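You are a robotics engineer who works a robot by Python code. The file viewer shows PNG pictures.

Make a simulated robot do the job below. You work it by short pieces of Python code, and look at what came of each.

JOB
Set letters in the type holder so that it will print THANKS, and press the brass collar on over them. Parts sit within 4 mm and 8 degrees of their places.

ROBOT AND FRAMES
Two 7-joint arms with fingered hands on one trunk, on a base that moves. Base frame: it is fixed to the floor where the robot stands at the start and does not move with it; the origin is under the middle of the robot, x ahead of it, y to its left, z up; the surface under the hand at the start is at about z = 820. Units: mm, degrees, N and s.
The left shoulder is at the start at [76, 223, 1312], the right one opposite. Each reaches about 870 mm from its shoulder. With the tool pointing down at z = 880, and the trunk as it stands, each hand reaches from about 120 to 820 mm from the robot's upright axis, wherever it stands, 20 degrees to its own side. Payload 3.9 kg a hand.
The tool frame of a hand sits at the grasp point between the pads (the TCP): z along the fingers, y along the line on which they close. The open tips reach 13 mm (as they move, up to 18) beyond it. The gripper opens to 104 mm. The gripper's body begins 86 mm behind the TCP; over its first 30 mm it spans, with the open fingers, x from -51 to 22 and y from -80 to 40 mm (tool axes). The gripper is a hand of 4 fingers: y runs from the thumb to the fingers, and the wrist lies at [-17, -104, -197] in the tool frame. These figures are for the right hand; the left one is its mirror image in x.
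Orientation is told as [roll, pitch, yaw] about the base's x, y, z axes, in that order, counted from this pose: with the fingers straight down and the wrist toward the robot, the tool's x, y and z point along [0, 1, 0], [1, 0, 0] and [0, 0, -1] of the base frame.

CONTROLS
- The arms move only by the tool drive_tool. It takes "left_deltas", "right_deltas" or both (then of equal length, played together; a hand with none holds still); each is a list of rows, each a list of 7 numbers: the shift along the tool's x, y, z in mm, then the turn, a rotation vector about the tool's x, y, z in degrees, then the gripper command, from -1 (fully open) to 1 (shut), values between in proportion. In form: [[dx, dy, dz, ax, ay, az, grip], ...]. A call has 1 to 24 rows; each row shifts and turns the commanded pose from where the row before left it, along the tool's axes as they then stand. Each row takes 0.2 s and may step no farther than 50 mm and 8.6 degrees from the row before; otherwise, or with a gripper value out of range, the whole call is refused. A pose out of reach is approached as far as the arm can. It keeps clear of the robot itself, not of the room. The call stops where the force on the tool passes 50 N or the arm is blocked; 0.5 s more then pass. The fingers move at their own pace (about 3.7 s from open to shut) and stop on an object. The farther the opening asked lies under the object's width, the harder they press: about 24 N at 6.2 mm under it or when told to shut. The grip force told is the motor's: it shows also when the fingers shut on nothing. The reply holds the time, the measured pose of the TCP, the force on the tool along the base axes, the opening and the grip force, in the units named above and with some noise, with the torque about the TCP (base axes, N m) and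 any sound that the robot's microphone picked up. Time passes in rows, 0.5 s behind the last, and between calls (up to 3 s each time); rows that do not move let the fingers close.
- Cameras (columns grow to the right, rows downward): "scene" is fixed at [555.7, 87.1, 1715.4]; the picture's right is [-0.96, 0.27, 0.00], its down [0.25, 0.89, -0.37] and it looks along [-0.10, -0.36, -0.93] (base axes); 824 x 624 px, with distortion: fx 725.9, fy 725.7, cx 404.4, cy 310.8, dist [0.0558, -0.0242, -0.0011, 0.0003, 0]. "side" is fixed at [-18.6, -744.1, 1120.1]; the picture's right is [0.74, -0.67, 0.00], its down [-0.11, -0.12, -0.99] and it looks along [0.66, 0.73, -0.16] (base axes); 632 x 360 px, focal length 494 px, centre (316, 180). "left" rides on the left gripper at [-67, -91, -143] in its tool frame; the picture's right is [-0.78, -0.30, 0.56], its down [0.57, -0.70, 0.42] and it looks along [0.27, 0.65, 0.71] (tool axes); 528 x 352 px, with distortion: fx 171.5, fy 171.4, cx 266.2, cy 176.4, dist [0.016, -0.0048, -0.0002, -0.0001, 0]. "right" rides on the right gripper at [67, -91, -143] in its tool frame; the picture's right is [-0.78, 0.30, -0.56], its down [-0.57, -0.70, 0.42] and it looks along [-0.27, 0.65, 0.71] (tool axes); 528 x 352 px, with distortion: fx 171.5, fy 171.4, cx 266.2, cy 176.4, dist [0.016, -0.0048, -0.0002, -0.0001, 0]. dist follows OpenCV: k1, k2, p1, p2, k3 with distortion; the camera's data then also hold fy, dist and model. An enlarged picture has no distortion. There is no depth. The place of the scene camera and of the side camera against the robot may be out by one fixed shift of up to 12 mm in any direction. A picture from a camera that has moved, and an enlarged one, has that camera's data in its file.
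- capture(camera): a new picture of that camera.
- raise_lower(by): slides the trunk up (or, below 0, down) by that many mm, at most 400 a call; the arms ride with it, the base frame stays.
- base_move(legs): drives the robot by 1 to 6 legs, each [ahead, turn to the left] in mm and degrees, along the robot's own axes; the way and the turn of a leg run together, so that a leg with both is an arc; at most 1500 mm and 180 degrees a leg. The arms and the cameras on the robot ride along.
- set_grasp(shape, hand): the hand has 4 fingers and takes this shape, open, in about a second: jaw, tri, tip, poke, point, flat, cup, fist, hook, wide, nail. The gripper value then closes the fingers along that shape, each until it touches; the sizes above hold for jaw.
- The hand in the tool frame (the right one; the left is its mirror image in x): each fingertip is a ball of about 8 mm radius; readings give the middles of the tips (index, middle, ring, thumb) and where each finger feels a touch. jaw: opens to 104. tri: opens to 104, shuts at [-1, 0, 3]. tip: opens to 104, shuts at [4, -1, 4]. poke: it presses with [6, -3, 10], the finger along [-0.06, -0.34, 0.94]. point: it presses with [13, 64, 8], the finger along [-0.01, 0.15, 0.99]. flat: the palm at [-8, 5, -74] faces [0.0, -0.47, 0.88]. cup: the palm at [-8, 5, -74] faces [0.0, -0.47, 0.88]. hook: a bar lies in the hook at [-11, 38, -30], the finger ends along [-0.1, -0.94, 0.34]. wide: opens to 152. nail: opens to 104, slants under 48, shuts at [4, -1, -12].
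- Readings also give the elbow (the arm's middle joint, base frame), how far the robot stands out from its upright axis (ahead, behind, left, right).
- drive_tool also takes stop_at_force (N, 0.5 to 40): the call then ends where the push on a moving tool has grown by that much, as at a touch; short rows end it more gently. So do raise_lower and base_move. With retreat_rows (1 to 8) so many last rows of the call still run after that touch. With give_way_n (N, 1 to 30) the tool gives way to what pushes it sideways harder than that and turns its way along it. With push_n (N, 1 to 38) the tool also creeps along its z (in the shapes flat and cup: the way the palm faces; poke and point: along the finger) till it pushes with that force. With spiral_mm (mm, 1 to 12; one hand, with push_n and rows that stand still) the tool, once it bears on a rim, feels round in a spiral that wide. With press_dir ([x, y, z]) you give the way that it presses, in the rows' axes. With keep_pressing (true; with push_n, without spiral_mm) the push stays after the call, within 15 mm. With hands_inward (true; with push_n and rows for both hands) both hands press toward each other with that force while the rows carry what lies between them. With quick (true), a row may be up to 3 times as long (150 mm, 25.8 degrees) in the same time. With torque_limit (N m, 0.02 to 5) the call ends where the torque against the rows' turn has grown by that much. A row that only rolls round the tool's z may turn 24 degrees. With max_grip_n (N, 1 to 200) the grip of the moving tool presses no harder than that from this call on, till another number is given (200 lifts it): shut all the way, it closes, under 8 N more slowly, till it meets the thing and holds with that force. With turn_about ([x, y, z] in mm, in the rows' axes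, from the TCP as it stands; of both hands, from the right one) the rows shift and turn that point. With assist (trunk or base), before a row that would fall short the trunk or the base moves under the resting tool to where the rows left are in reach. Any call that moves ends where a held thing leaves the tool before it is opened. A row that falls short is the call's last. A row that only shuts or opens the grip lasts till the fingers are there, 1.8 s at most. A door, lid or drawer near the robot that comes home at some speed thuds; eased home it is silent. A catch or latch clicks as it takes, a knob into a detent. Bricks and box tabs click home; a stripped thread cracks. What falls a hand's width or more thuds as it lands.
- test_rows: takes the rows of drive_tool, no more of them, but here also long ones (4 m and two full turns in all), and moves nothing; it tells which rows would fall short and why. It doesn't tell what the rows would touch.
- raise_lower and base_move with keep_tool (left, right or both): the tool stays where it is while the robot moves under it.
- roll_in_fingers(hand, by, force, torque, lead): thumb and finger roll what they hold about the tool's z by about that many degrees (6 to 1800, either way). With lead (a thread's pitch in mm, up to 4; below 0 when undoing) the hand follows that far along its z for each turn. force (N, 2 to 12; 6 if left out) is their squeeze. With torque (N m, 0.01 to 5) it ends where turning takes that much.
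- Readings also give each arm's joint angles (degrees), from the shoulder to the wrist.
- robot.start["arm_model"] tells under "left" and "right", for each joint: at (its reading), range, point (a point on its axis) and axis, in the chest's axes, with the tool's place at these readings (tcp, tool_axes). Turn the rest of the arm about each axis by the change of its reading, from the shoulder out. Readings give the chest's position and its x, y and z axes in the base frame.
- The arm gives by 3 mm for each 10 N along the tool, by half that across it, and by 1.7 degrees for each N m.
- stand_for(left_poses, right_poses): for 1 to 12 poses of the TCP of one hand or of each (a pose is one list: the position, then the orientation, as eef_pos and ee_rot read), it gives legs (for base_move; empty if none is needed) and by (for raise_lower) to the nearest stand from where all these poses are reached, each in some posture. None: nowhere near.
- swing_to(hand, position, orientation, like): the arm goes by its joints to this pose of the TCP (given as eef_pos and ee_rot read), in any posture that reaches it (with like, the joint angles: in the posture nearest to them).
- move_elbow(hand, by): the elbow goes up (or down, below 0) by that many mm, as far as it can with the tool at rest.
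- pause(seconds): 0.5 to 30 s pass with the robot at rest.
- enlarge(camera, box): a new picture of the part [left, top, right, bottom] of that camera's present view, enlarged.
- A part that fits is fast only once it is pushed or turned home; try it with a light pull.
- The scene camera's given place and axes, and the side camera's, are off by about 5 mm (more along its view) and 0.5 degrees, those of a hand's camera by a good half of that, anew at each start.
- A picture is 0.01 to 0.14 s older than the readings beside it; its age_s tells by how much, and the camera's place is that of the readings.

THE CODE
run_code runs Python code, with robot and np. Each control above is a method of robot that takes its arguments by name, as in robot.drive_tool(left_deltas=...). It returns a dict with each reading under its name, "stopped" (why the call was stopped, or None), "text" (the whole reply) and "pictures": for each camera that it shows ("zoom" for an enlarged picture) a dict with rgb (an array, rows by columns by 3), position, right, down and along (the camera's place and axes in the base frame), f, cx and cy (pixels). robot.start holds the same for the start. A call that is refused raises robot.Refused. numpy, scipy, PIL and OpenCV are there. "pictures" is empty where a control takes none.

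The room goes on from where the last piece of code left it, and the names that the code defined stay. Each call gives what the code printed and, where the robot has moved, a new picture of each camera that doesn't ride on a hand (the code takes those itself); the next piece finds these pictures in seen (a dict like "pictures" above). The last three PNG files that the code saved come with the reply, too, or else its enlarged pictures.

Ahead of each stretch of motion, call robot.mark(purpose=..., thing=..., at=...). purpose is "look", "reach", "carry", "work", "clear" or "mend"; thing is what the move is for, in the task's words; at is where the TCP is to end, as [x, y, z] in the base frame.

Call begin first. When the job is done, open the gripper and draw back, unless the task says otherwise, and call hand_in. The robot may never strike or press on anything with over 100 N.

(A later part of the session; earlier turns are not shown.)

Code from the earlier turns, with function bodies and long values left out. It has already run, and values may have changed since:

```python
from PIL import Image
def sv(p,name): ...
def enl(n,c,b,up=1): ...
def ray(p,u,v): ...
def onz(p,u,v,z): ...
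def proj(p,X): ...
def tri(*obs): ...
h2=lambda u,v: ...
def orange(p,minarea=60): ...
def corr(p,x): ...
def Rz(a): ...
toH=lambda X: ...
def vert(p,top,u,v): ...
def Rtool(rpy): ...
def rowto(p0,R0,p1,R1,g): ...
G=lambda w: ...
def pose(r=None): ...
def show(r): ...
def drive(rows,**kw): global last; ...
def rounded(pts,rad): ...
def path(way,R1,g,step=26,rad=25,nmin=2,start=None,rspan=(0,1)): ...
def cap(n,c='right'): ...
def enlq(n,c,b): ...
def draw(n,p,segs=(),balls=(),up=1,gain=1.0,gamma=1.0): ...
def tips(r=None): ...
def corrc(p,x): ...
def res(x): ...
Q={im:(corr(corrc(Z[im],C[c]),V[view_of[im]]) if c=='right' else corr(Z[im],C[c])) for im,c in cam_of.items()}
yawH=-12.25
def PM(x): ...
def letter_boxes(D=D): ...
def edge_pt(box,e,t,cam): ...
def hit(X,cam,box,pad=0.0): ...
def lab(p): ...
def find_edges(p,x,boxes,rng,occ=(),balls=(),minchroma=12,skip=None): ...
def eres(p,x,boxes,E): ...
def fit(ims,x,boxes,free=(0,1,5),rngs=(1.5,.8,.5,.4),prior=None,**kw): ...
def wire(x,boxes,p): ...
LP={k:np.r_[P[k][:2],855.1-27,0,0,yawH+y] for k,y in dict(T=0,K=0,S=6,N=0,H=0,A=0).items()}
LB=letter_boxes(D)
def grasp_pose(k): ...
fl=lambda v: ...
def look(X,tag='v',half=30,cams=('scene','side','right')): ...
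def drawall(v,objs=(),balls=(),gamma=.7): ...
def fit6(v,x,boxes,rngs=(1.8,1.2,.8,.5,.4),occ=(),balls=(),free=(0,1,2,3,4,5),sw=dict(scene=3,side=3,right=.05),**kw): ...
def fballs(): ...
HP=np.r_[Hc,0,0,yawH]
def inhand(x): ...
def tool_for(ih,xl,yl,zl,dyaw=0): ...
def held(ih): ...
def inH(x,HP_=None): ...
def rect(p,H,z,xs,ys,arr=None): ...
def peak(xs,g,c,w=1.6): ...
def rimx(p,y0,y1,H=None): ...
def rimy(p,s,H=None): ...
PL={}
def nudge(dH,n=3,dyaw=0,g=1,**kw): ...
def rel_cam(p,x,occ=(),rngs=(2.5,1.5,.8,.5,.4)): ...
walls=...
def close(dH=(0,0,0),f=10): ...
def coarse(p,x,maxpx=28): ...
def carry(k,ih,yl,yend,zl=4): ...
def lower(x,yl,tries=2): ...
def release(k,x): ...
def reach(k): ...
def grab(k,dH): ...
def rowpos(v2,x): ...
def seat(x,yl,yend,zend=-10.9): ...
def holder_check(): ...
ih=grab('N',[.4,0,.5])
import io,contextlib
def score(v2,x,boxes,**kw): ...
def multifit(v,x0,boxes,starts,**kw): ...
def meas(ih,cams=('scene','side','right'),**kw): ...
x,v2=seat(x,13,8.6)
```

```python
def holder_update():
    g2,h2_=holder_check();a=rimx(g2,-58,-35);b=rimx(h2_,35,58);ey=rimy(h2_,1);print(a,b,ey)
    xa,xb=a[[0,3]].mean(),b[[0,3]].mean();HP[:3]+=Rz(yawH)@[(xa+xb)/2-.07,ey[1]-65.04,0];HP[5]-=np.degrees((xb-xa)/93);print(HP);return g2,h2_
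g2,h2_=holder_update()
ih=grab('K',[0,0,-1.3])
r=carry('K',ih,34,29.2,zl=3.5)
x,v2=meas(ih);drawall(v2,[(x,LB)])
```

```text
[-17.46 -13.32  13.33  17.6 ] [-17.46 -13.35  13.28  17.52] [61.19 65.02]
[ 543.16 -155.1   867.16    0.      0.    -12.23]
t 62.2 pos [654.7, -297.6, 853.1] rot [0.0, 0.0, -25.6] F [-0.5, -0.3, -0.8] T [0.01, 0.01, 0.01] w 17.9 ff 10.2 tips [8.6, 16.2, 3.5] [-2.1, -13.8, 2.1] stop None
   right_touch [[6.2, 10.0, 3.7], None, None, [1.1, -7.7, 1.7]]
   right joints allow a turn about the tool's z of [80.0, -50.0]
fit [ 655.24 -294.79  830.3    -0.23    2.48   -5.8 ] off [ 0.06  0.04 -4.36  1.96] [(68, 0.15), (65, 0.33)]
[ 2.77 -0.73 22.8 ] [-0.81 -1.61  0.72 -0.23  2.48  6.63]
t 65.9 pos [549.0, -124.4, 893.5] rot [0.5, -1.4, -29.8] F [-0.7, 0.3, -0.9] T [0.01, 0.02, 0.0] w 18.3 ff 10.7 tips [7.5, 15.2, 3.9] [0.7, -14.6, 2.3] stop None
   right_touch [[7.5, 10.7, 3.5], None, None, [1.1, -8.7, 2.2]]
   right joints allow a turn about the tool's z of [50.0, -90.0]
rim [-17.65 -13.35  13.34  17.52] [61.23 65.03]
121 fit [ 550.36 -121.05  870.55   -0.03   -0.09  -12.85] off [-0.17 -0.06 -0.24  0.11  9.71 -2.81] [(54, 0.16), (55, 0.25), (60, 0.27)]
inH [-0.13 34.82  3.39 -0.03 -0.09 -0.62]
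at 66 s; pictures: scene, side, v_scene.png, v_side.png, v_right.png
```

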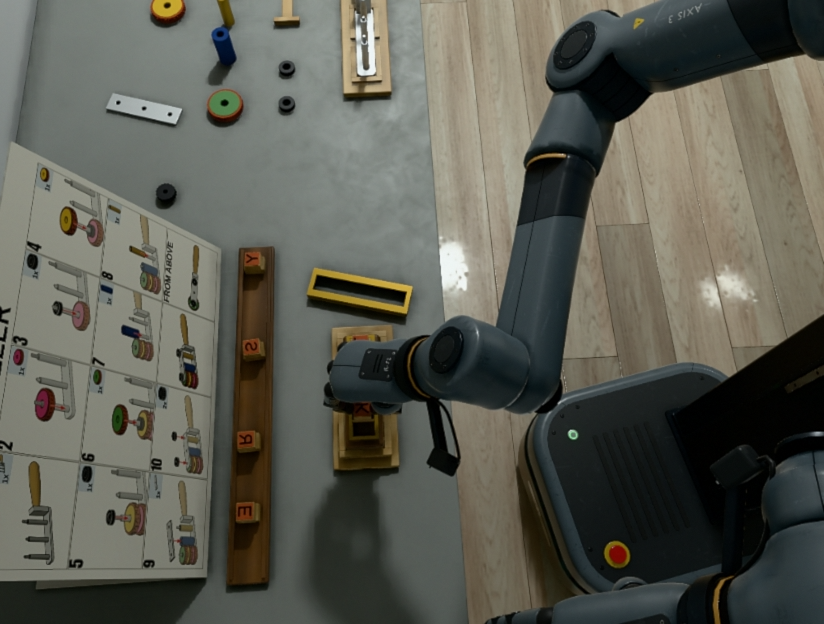

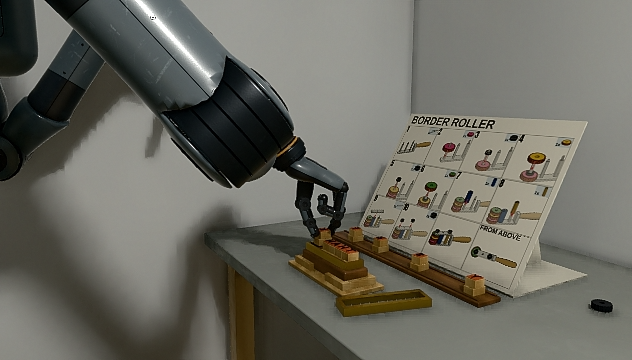

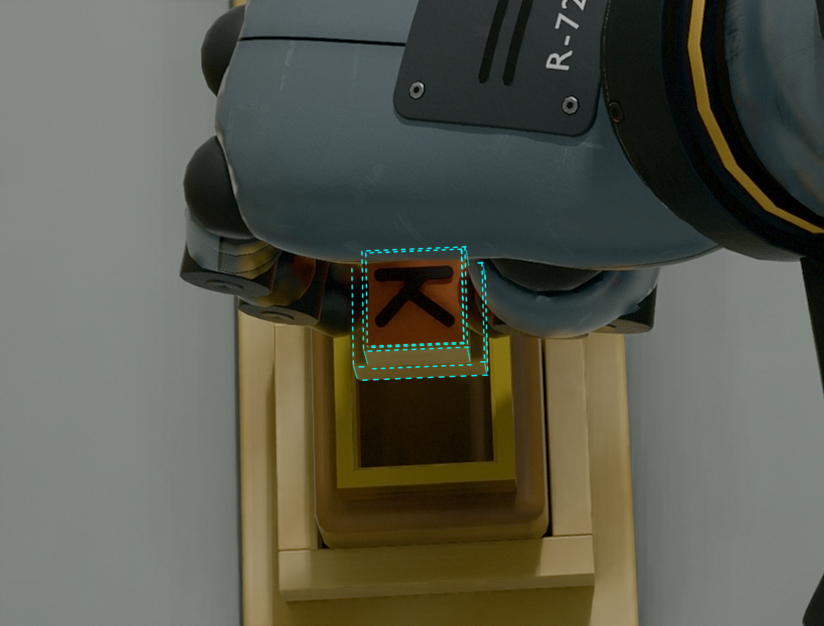

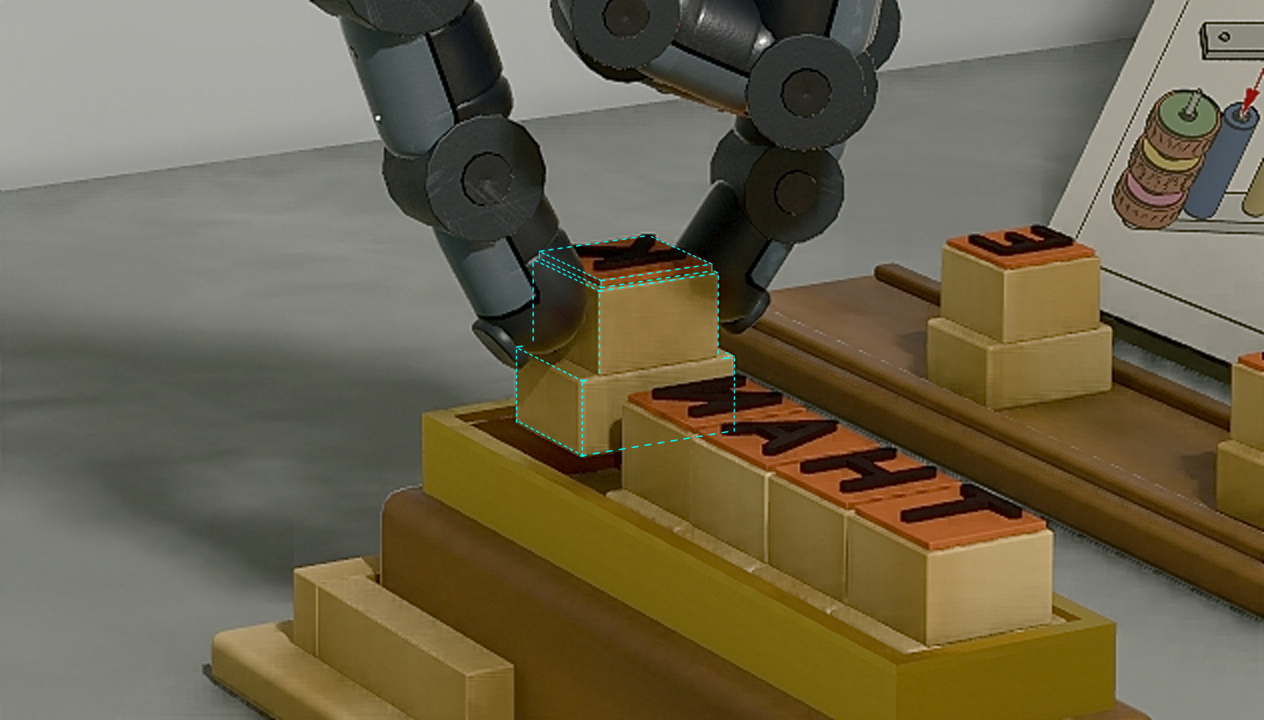

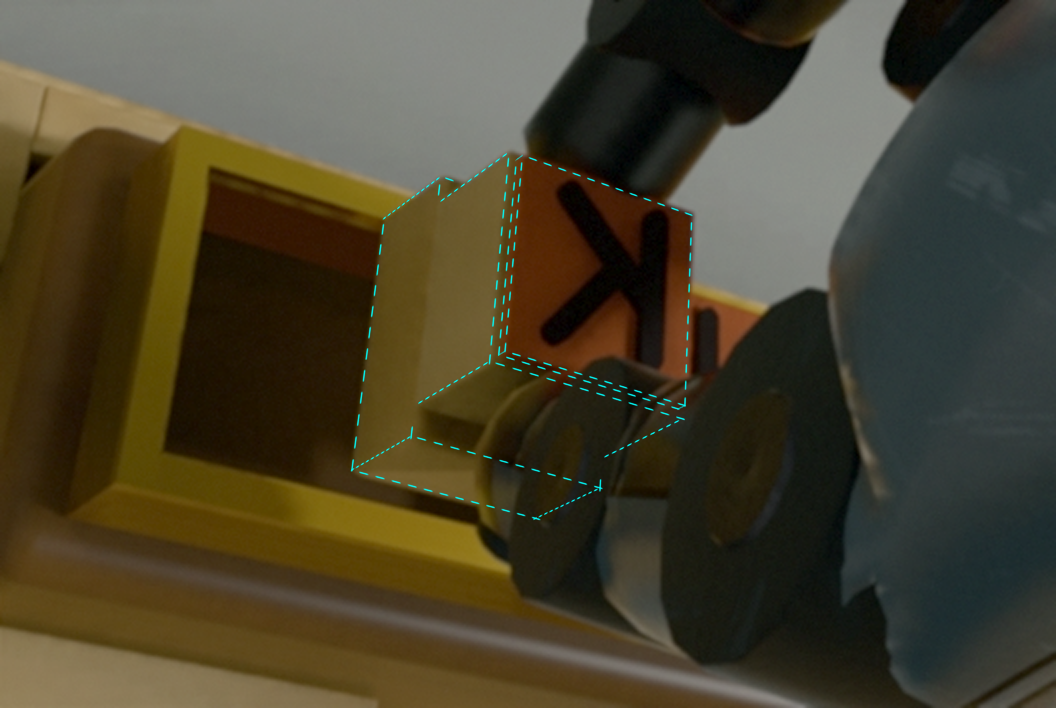

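```python
x,v2=seat(x,33.5,28.2,zend=-11.3)
```

```text
t 67.5 pos [546.3, -126.8, 881.8] rot [0.5, -1.2, -29.3] F [0.1, 0.1, -0.4] T [0.03, -0.01, 0.0] w 18.2 ff 10.3 tips [7.5, 15.2, 3.9] [0.7, -14.6, 2.3] stop None
   right_touch [[7.2, 10.7, 3.4], None, None, [1.9, -9.4, 2.5]]
   right joints allow a turn about the tool's z of [70.0, -90.0]
rim [-17.72 -13.56  13.08  17.29] [61.22 64.99]
86 fit [ 549.59 -122.98  857.74    0.05   -0.01  -12.72] off [-0.03 -0.02 -0.03  0.03  8.65 -1.18] [(42, 0.19), (25, 0.15), (53, 0.28)]
inH [-0.25 32.83 -9.42  0.05 -0.01 -0.5 ]
t 68.7 pos [546.7, -130.7, 879.3] rot [0.5, -1.4, -28.8] F [0.5, 1.8, -0.6] T [0.0, -0.02, -0.02] w 18.2 ff 9.7 tips [7.5, 15.2, 3.9] [0.7, -14.6, 2.3] stop None
   right_touch [[6.9, 11.0, 2.3], None, None, [1.9, -9.2, 2.1]]
   right joints allow a turn about the tool's z of [70.0, -90.0]
rim [-17.53 -13.4   13.28  17.48] [61.18 64.97]
73 fit [ 549.06 -127.52  856.2    -1.22   -0.83  -12.13] off [-0.02 -0.   -0.03  0.02 -1.76 -5.27] [(47, 0.23), (12, 0.7), (42, 0.22)]
inH [  0.23  28.36 -10.95  -1.22  -0.83   0.09]
at 69 s; pictures: scene, side, v_scene.png, v_side.png, v_right.png
```

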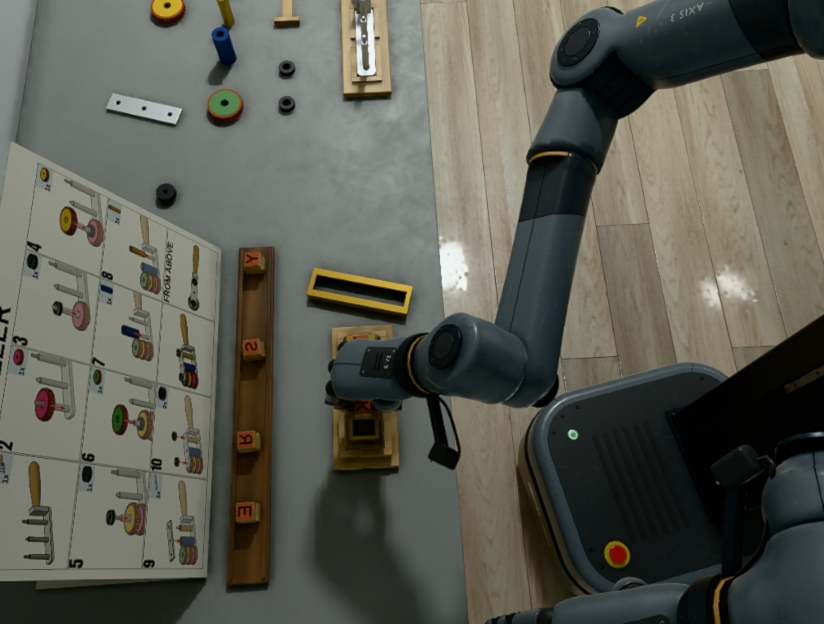

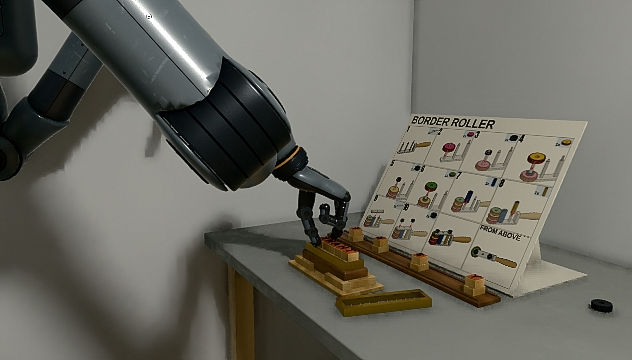

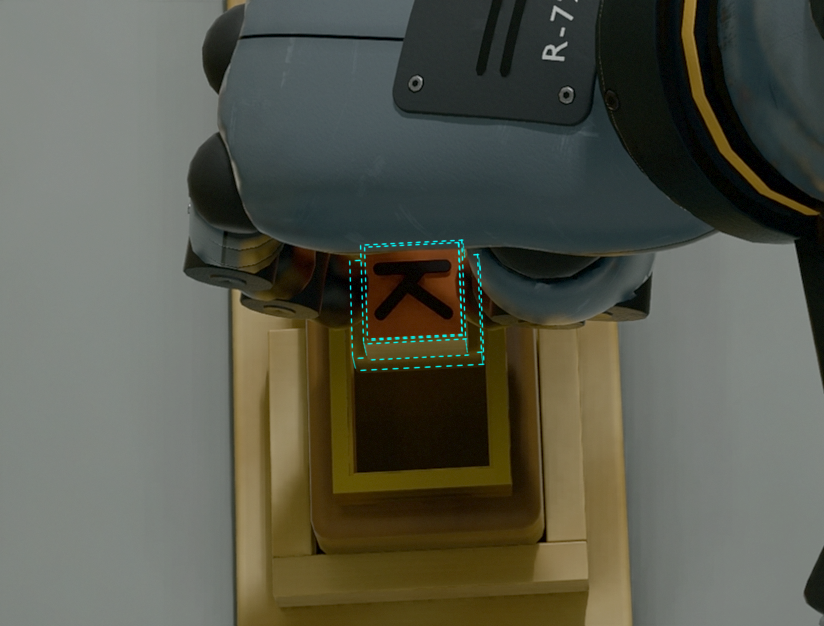

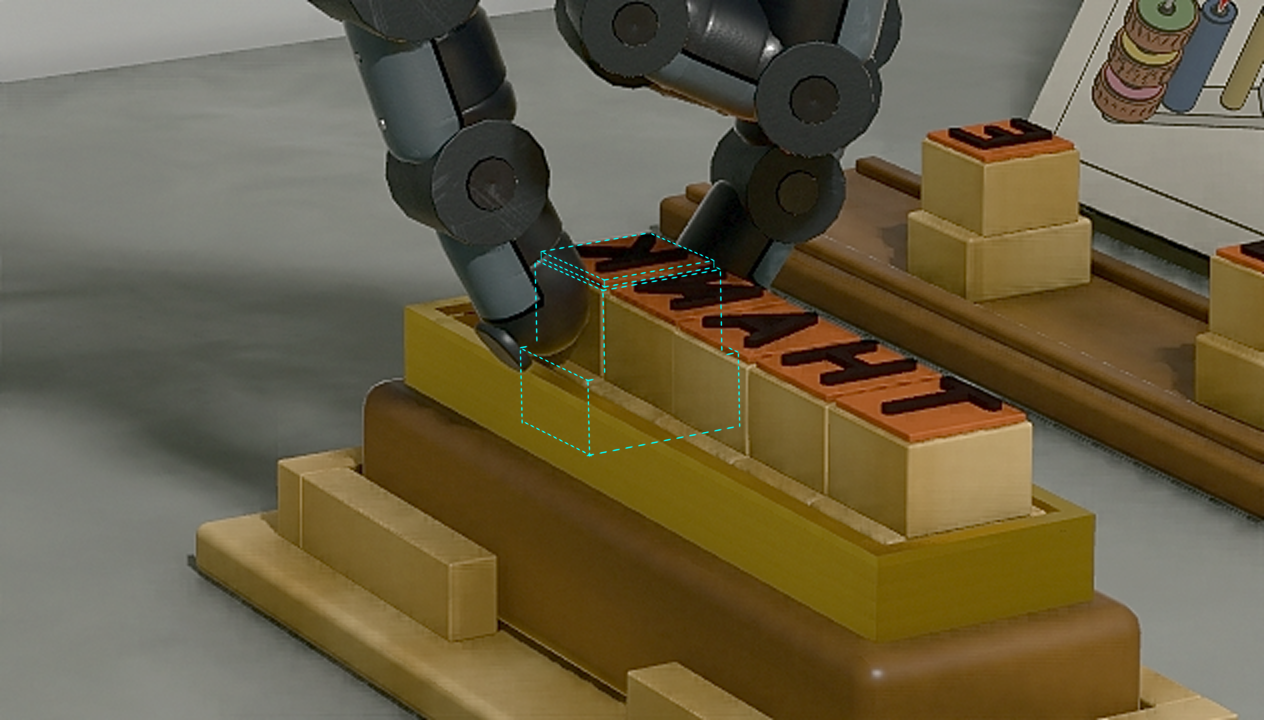

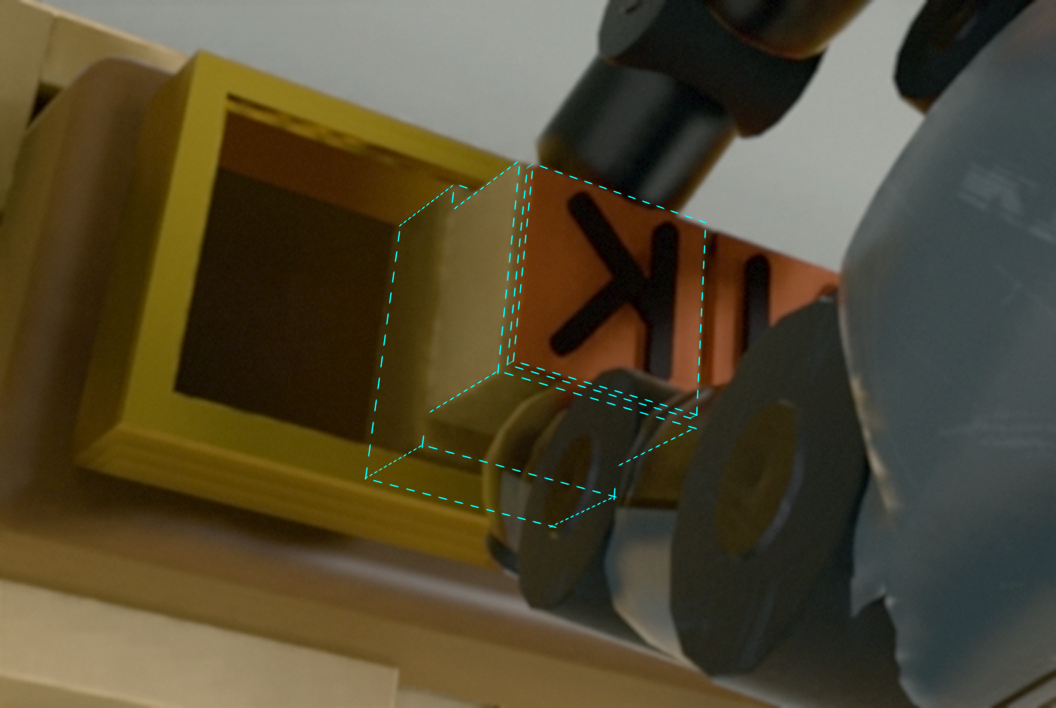

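```python
release('K',x);GH=21.6;d=reach('S')
g2,h2_=holder_update();draw('h2_',h2_,gamma=.7)
y,_=fit6({'scene':h2_},PL['K'],LB,occ=[(HP,walls),(PL['N'],LB)],free=(0,1,5),rngs=(.8,.5,.4));print(inH(y))
```

```text
t 70.2 pos [545.3, -132.1, 878.8] rot [0.5, -1.4, -28.9] F [0.1, -0.1, 0.4] T [-0.01, -0.01, 0.02] w 33.1 ff 0.1 tips [8.3, 23.2, 4.0] [0.4, -24.0, 2.6] stop None
   left_mean force [0.15, 0.06, 0.04]
   right_mean force [0.17, 0.35, 0.04]
   right joints allow a turn about the tool's z of [70.0, -90.0]
rim [-17.41 -13.29  13.33  17.52] [61.19 64.98]
102 fit [ 549.08 -126.93  855.69   -0.17   -0.47  -11.95] off [-0.17 -0.09 -0.24  0.08  2.56 -9.91] [(66, 0.37), (31, 0.27), (52, 0.3)]
inH [  0.09  29.01 -11.47  -0.17  -0.47   0.28]
t 73.2 pos [666.7, -248.9, 853.4] rot [-0.2, 0.3, -19.9] F [0.9, -0.2, 0.0] T [-0.03, 0.02, -0.05] w 33.3 ff 0.1 tips [8.3, 23.2, 4.0] [-0.3, -24.0, 2.5] stop None
   right joints allow a turn about the tool's z of [70.0, -50.0]
[ 664.55 -248.78  853.77] [(72, 0.29)] letter vs ref [-1.54 -2.92 -0.95]
[-17.32 -13.18  13.47  17.73] [-17.49 -13.33  13.28  17.56] [61.25 65.08]
[ 542.91 -155.23  867.16    0.      0.    -12.12]
fit [ 549.04 -127.    855.69   -0.17   -0.47  -12.25] off [ 0.01 -0.  ] [(88, 0.36)]
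[  0.07  28.89 -11.47  -0.17  -0.47  -0.13]
at 73 s; pictures: scene, side, v_side.png, v_right.png, h2_.png
```

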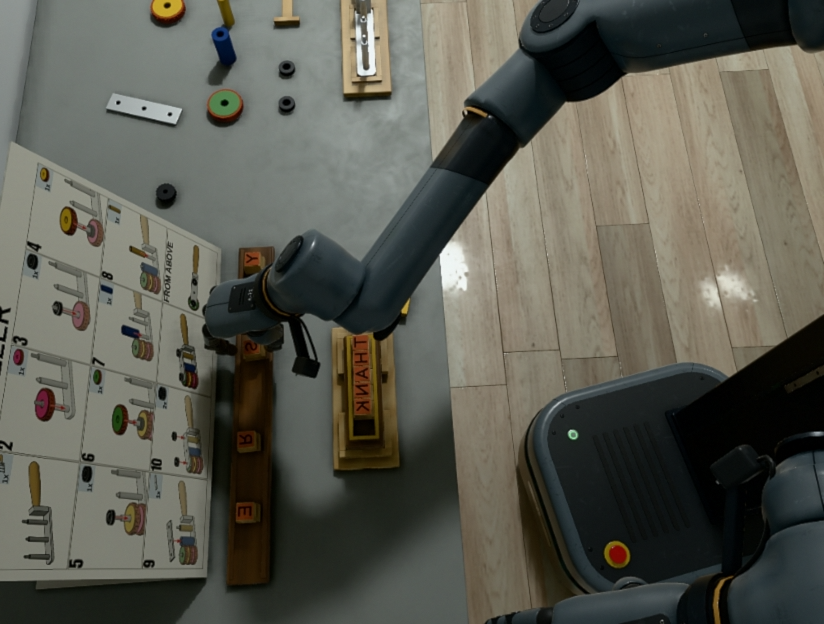

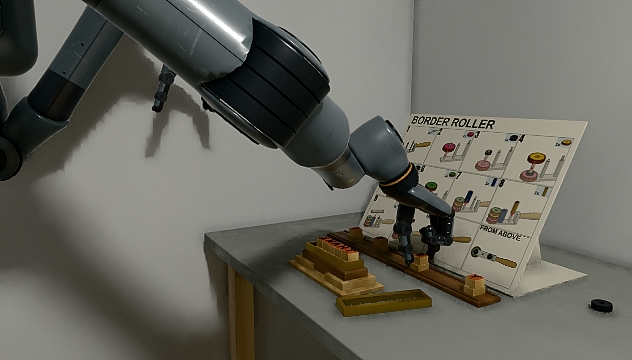

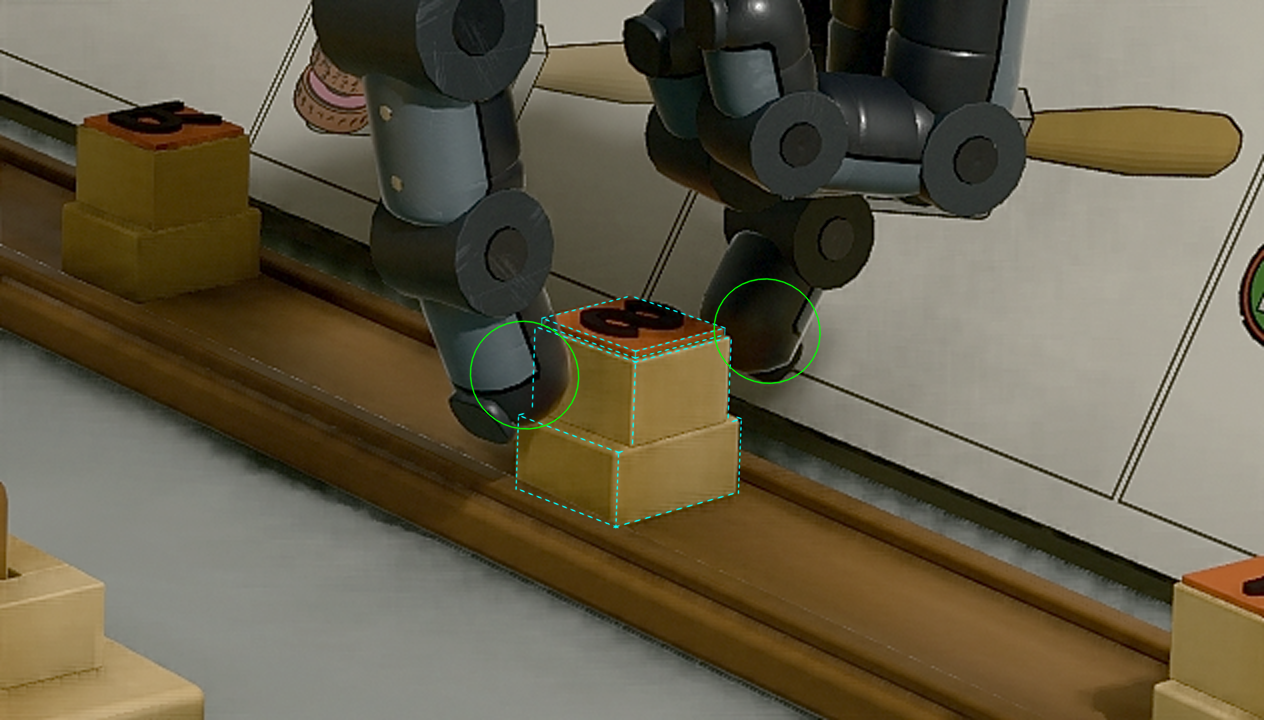

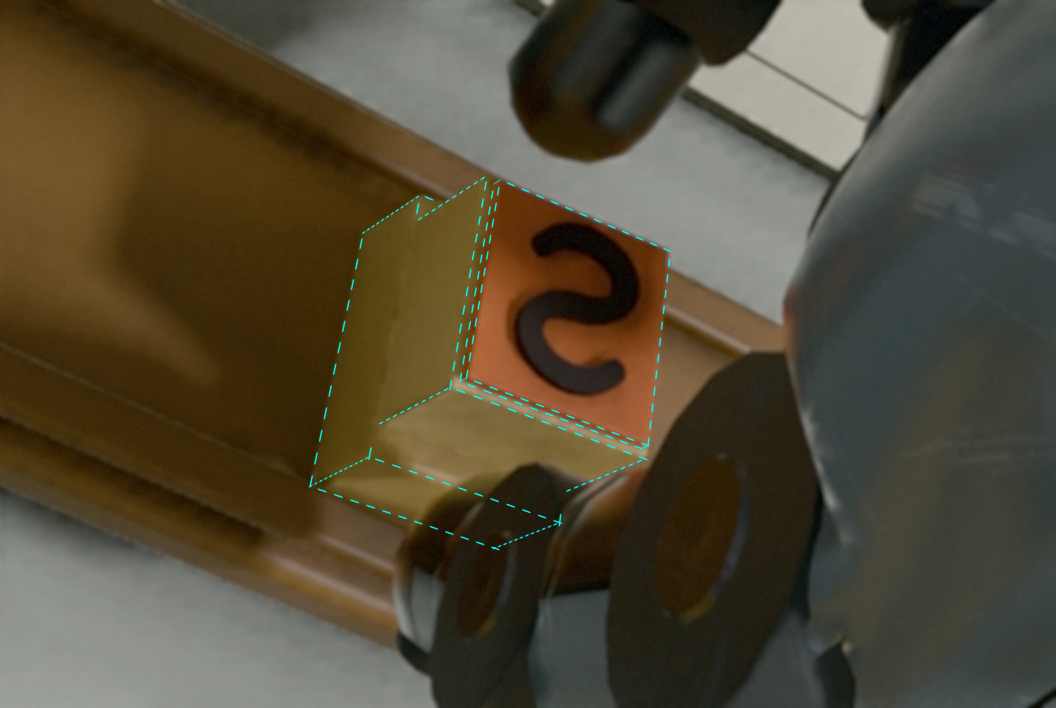

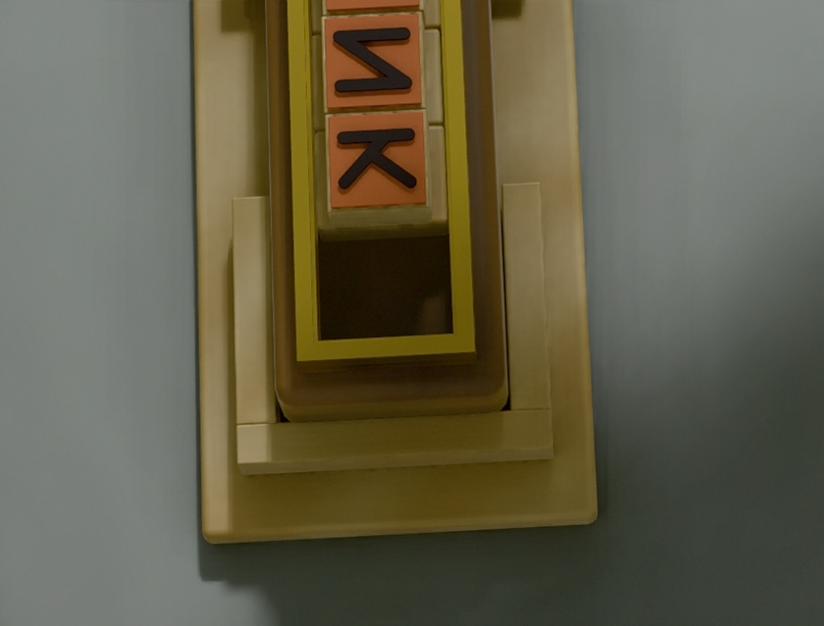

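```python
ims=[]
for k,n in(('S','h1'),('S','k'),('N','h3'),('H','l')):
    s_=np.arange(-11,11.01,.08);a=rect(Q[n],LP[k],26.3,s_,s_,arr=Q[n]['rgb']);a=np.transpose(a,(1,0,2))[::-1,::-1]
    ims.append(np.vstack([a,a[::-1,::-1]]))
Image.fromarray(np.clip(np.hstack(ims)*1.6,0,255).astype(np.uint8)).save('sym.png')
```

```text
at 73 s; pictures: sym.png
```

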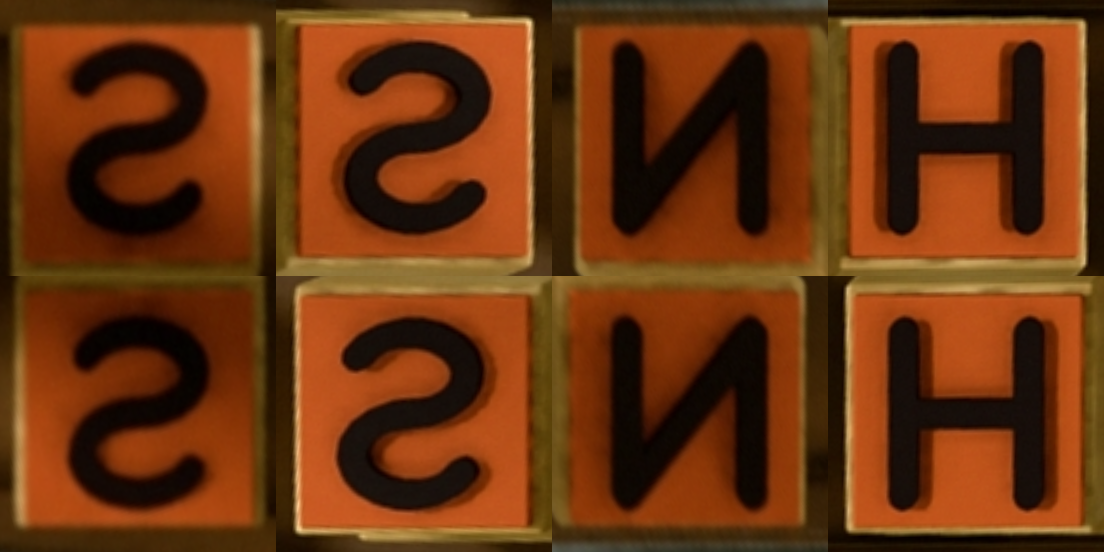

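```python
PL['K']=y
ih=grab('S',[-1.3,-1.0,0])
r=carry('S',ih,53.5,49.8,zl=4)
x,v2=meas(ih);drawall(v2,[(x,LB)])
```

```text
t 75.0 pos [664.9, -249.6, 854.7] rot [-0.2, 0.3, -20.1] F [-0.5, -0.7, 0.0] T [-0.01, 0.03, -0.03] w 16.3 ff 9.7 tips [7.8, 15.1, 4.5] [-1.4, -15.3, 2.1] stop None
   right_touch [[6.1, 10.3, 3.8], None, None, [0.9, -9.1, 3.4]]
   right joints allow a turn about the tool's z of [70.0, -50.0]
fit [ 664.18 -245.19  830.34    0.55    1.84   -2.33] off [ 0.06  0.05 -2.07  0.89] [(64, 0.31), (68, 0.3)]
[ 3.98 -2.06 24.35] [-0.7  -0.86  0.77  0.55  1.84  4.49]
t 78.6 pos [551.9, -106.6, 896.3] rot [0.0, -0.7, -27.6] F [-0.2, -0.5, -0.6] T [0.0, 0.0, -0.05] w 15.6 ff 10.0 tips [8.4, 13.8, 4.1] [0.3, -15.3, 2.6] stop None
   right_touch [[7.2, 9.9, 4.1], None, None, [1.4, -9.8, 3.4]]
   right joints allow a turn about the tool's z of [50.0, -260.0]
113 fit [ 551.72 -103.1   871.84   -0.07    1.24  -11.25] off [-0.18 -0.06 -0.23  0.12 -4.82  4.01] [(64, 0.39), (52, 0.18), (58, 0.33)]
inH [-2.33 52.82  4.68 -0.07  1.24  0.87]
at 79 s; pictures: scene, side, v_scene.png, v_side.png, v_right.png
```

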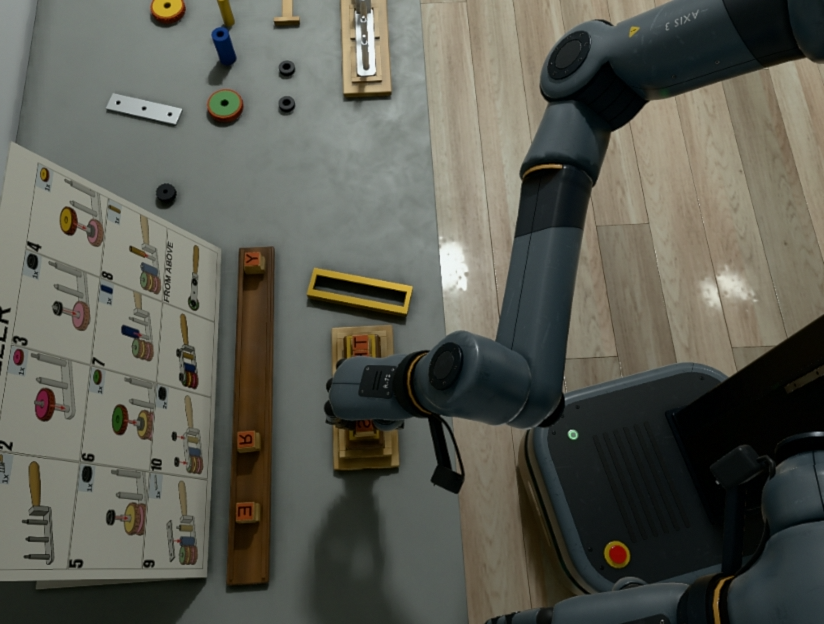

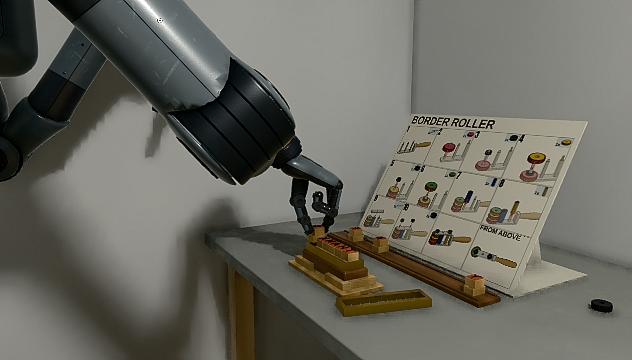

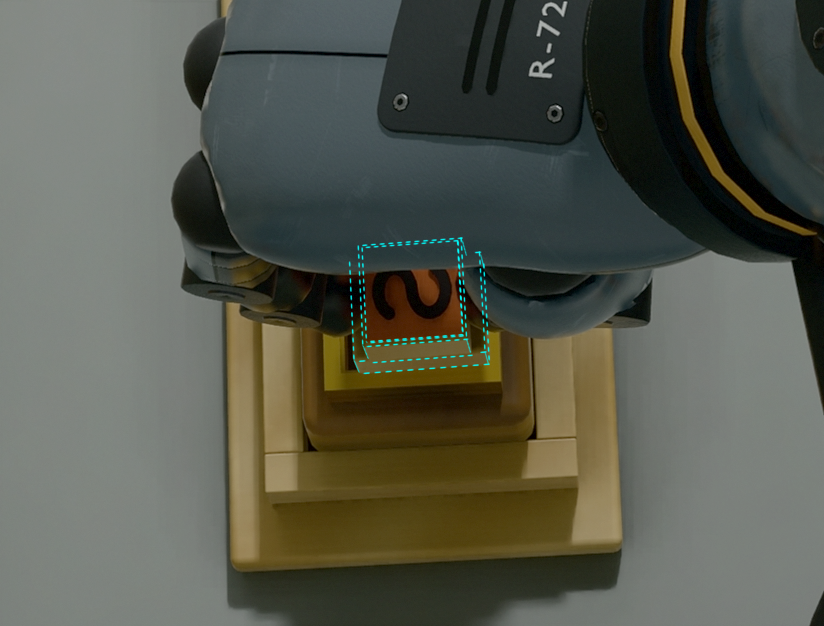

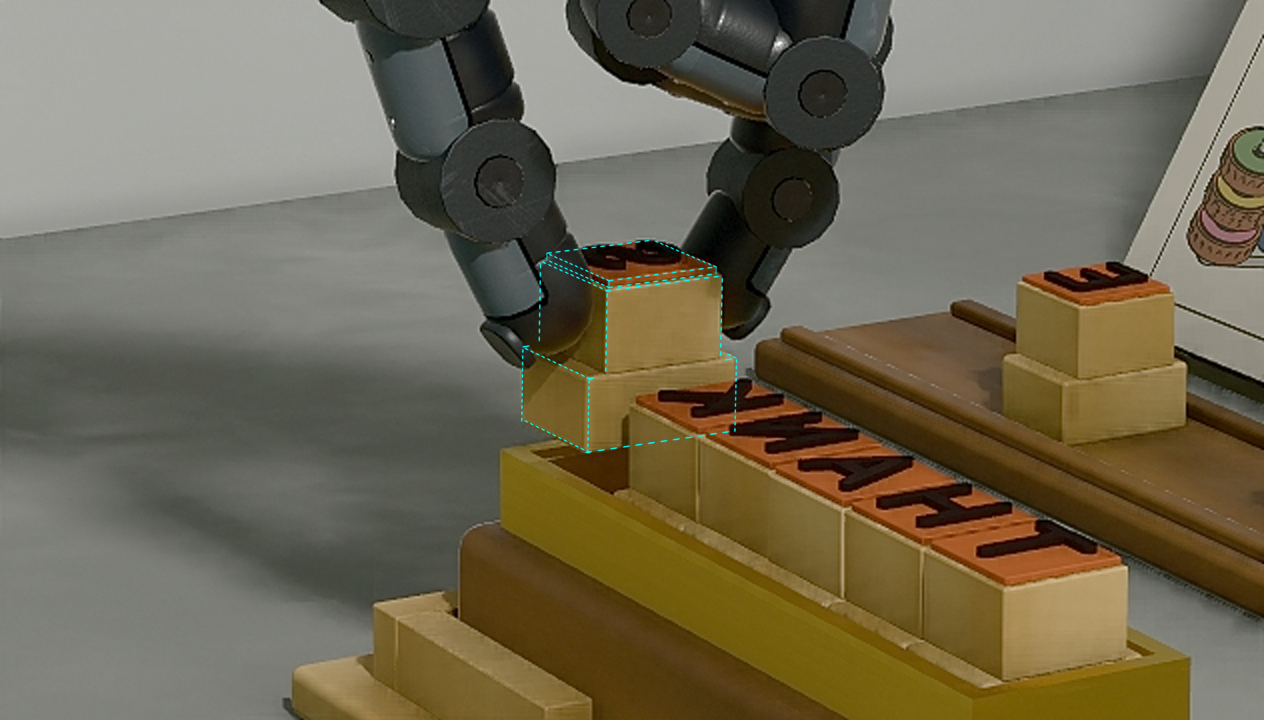

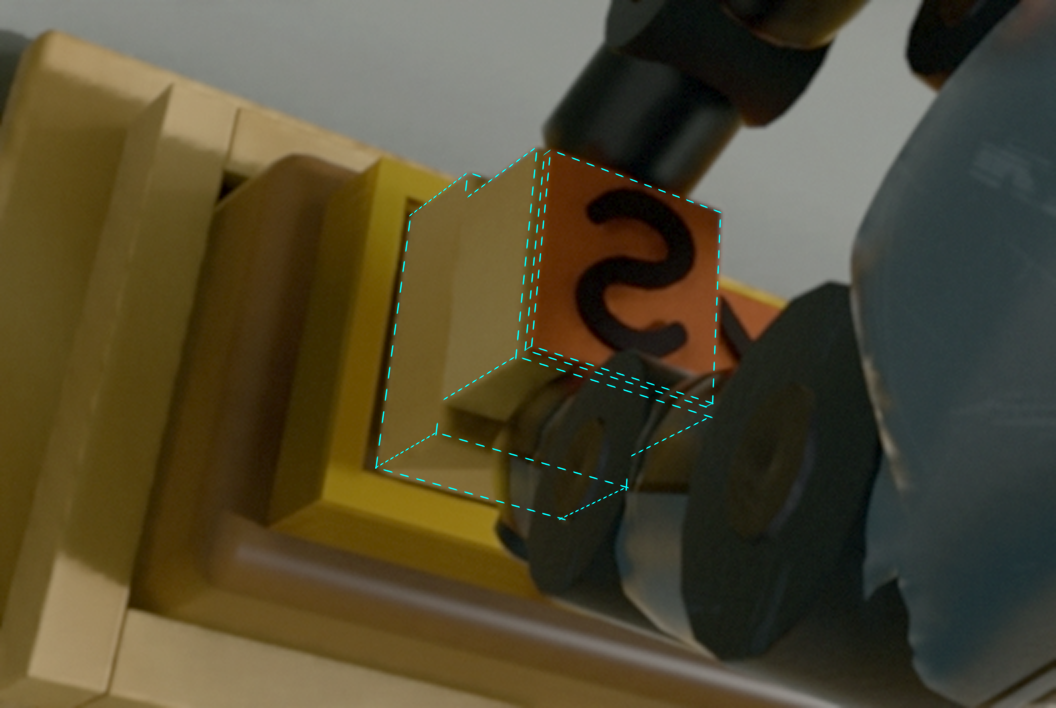

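```python
for i in range(3):
    ih=inhand(x);e=inH(x)
    ok=abs(e[0])<.55 and abs(e[1]-49.8)<.8 and abs(e[5])<1.3
    if ok or i==2: break
    tg,R1=tool_for(ih,0,49.8,1.0);drive(path([tg],R1,1,nmin=3 if i==0 else 1),stop_at_force=4);x,v2=meas(ih)
if ok:
    tg,R1=tool_for(ih,0,49.8,-10.8);tg0,_=tool_for(ih,0,49.8,min(.3,e[2]))
    drive([rowto(*pose(),tg0,R1,1)]+path([tg],R1,1,step=3.2,start=(tg0,R1)),stop_at_force=4);x,v2=meas(ih)
drawall(v2,[(x,LB)])
```

```text
t 79.6 pos [552.7, -110.9, 892.4] rot [0.1, -1.4, -28.4] F [0.2, 0.0, -0.8] T [-0.02, 0.01, -0.02] w 16.1 ff 9.5 tips [8.4, 13.8, 4.1] [1.3, -15.9, 3.0] stop None
   right_touch [[6.4, 9.2, 3.8], None, None, [2.0, -12.2, 3.0]]
   right joints allow a turn about the tool's z of [70.0, -90.0]
116 fit [ 553.11 -105.87  868.99    0.32   -1.31  -14.38] off [-0.18 -0.06 -0.24  0.12 -2.91 -2.35] [(62, 0.21), (49, 0.25), (64, 0.3)]
inH [-0.39 50.4   1.83  0.32 -1.31 -2.26]
t 80.2 pos [552.7, -112.2, 889.9] rot [-0.6, -0.6, -26.1] F [0.1, 0.5, -0.4] T [0.05, 0.02, -0.04] w 16.1 ff 10.1 tips [8.4, 13.8, 4.1] [1.4, -16.3, 3.7] stop None
   right_touch [[7.6, 9.1, 3.8], None, None, [1.9, -11.0, 2.6]]
   right joints allow a turn about the tool's z of [70.0, -250.0]
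109 fit [ 552.91 -107.02  867.01   -0.16   -0.3   -12.19] off [-0.1  -0.04 -0.1   0.09 -0.01 12.04] [(64, 0.33), (34, 0.23), (60, 0.26)]
inH [-0.34 49.24 -0.15 -0.16 -0.3  -0.07]
t 81.7 pos [554.4, -111.3, 888.5] rot [-0.5, -0.5, -26.1] F [-0.8, 0.0, 0.7] T [-0.01, 0.0, 0.02] w 16.5 ff 10.1 tips [7.8, 13.4, 4.3] [1.4, -16.3, 3.7] stop stopped in row 5 (right hand): the force on the tool changed by as much as was asked; the commanded pose now lies on the row's line, as far along as the tool got
   right_touch [[7.0, 8.8, 4.5], None, None, [2.2, -11.0, 2.8]]
   right joints allow a turn about the tool's z of [70.0, -250.0]
   stopped in row 5 (right hand) the force on the tool changed by as much as was asked; the commanded pose now lies on the row's line, as far along as the tool got
79 fit [ 554.47 -106.07  864.43   -0.3    -1.54  -12.66] off [-0.11 -0.05 -0.18  0.04  5.72  2.91] [(46, 0.38), (31, 0.26), (38, 0.19)]
inH [ 0.98 50.49 -2.73 -0.3  -1.54 -0.54]
at 82 s; pictures: scene, side, v_scene.png, v_side.png, v_right.png
```

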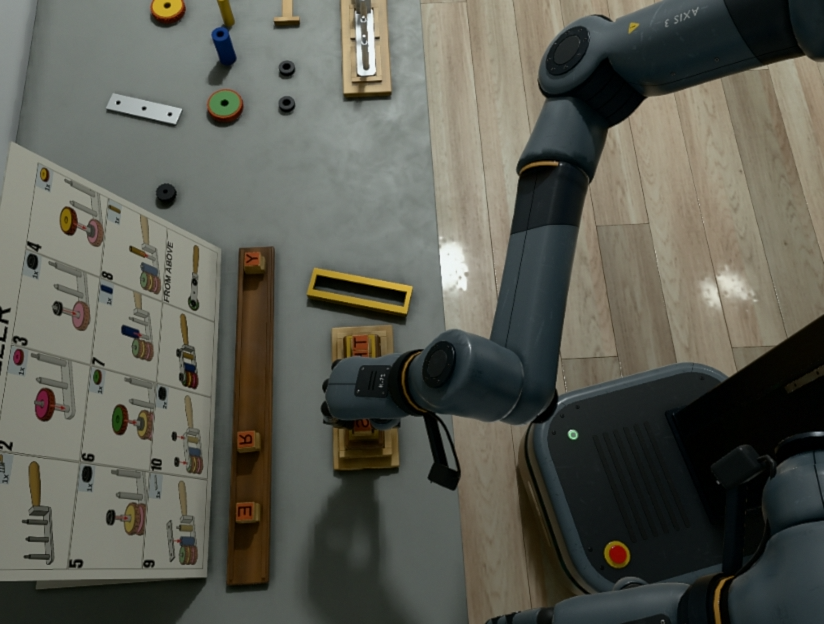

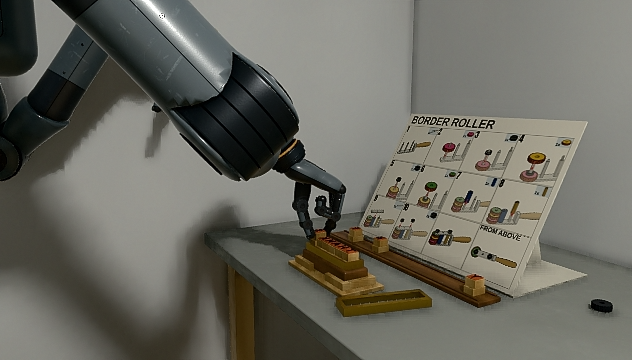

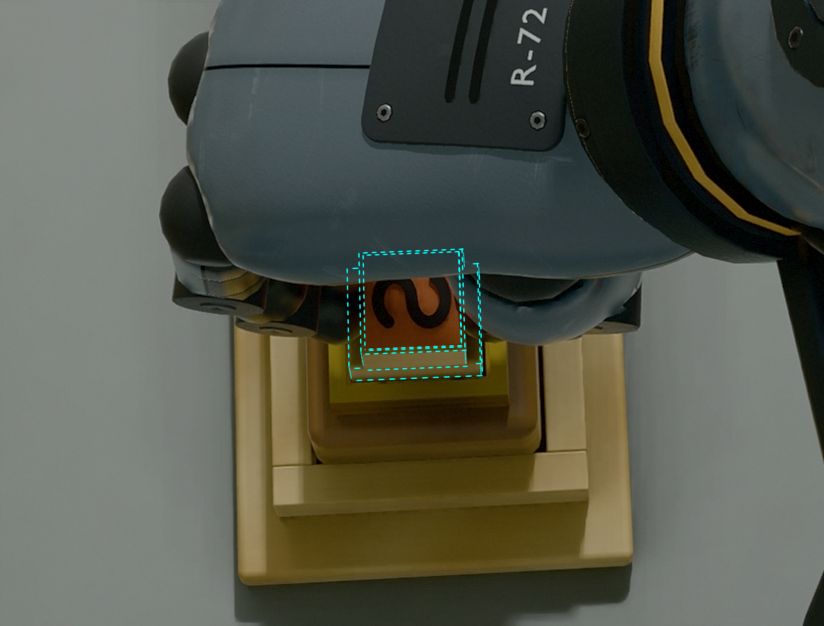

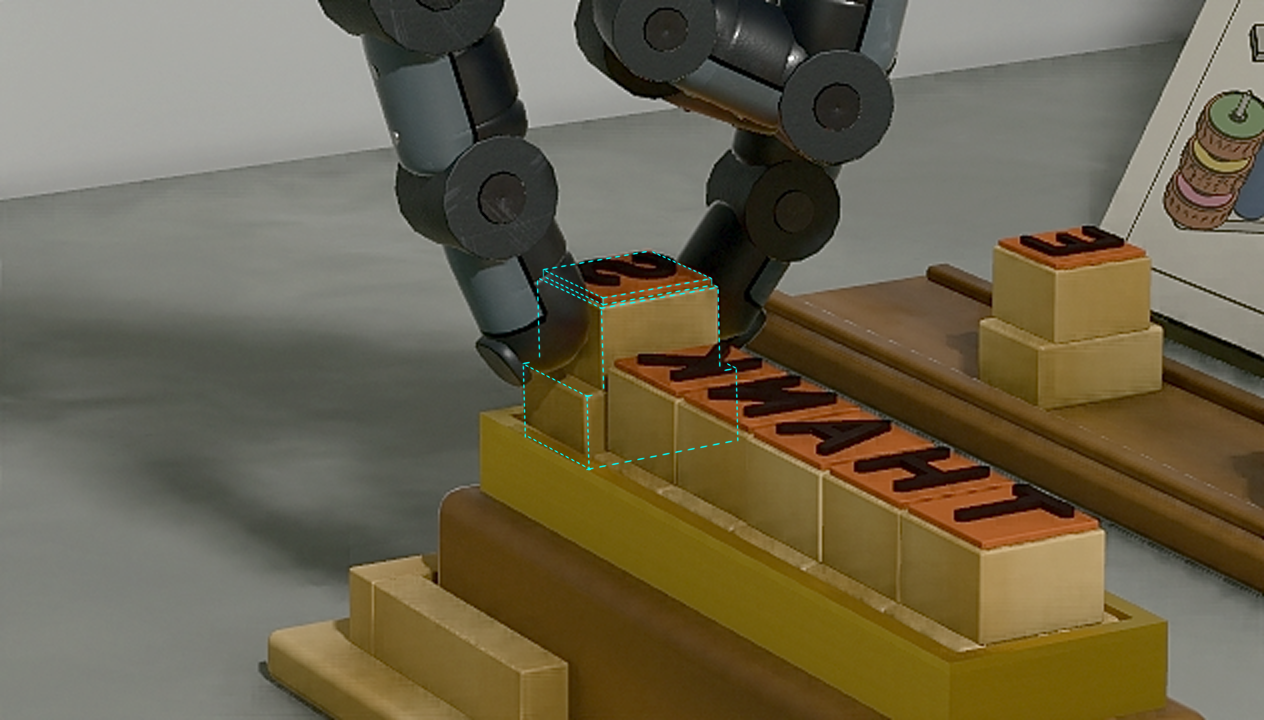

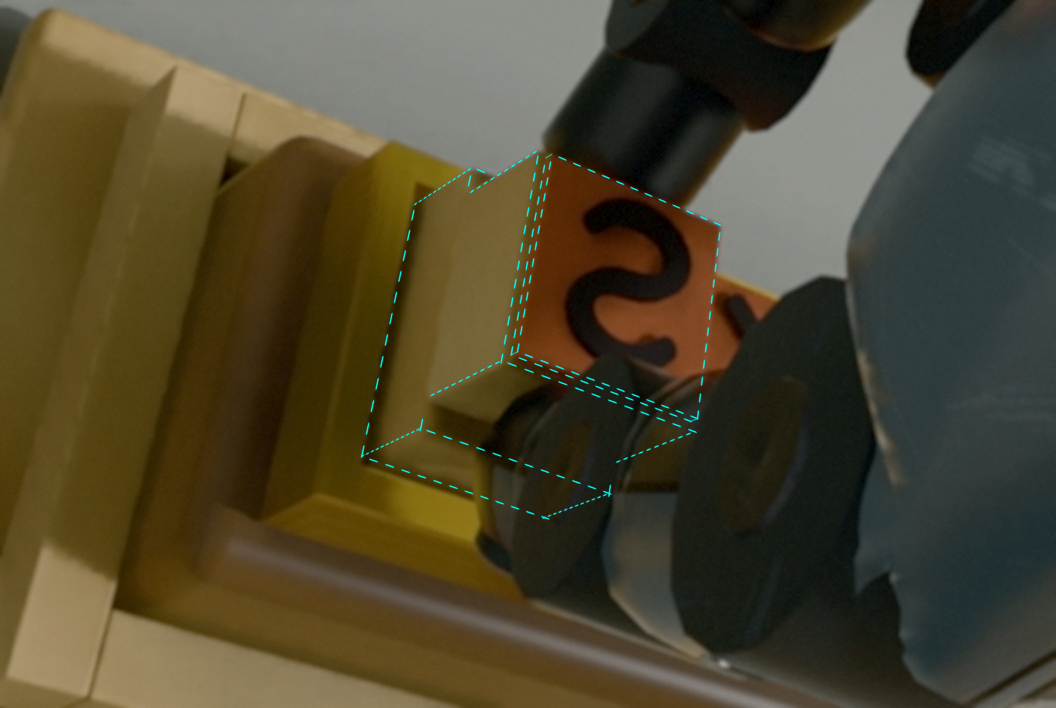

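```python
e4=rimx(v2['scene'],61.8,64.4);hx=e4[[0,3]].mean();print(e4,hx)
e=inH(x);ih=inhand(x);p,R=pose()
q0=p+Rz(yawH)@[hx-e[0]-.1,-.6,-.3];q1=q0+[0,0,-7.9]
drive([rowto(p,R,q0,R,1)]+path([q1],R,1,step=2.5,start=(q0,R)),stop_at_force=4);x,v2=meas(ih);drawall(v2,[(x,LB)])
```

```text
[-17.08 -12.99  14.36  18.13] 0.525345131590349
t 83.2 pos [553.3, -111.4, 879.7] rot [-0.6, -0.6, -26.0] F [-0.6, 0.1, 1.0] T [0.0, -0.02, -0.05] w 16.7 ff 10.2 tips [8.3, 14.1, 2.6] [0.2, -15.7, 3.3] stop None
   right_touch [[6.9, 9.2, 3.9], None, None, [1.3, -9.6, 2.6]]
   right joints allow a turn about the tool's z of [60.0, -90.0]
70 fit [ 553.97 -107.58  855.69   -1.46   -0.96  -11.17] off [ -0.04  -0.02  -0.04   0.03 -11.18  -0.91] [(38, 0.1), (11, 0.46), (38, 0.24)]
inH [  0.81  48.91 -11.47  -1.46  -0.96   0.95]
at 83 s; pictures: scene, side, v_scene.png, v_side.png, v_right.png
```

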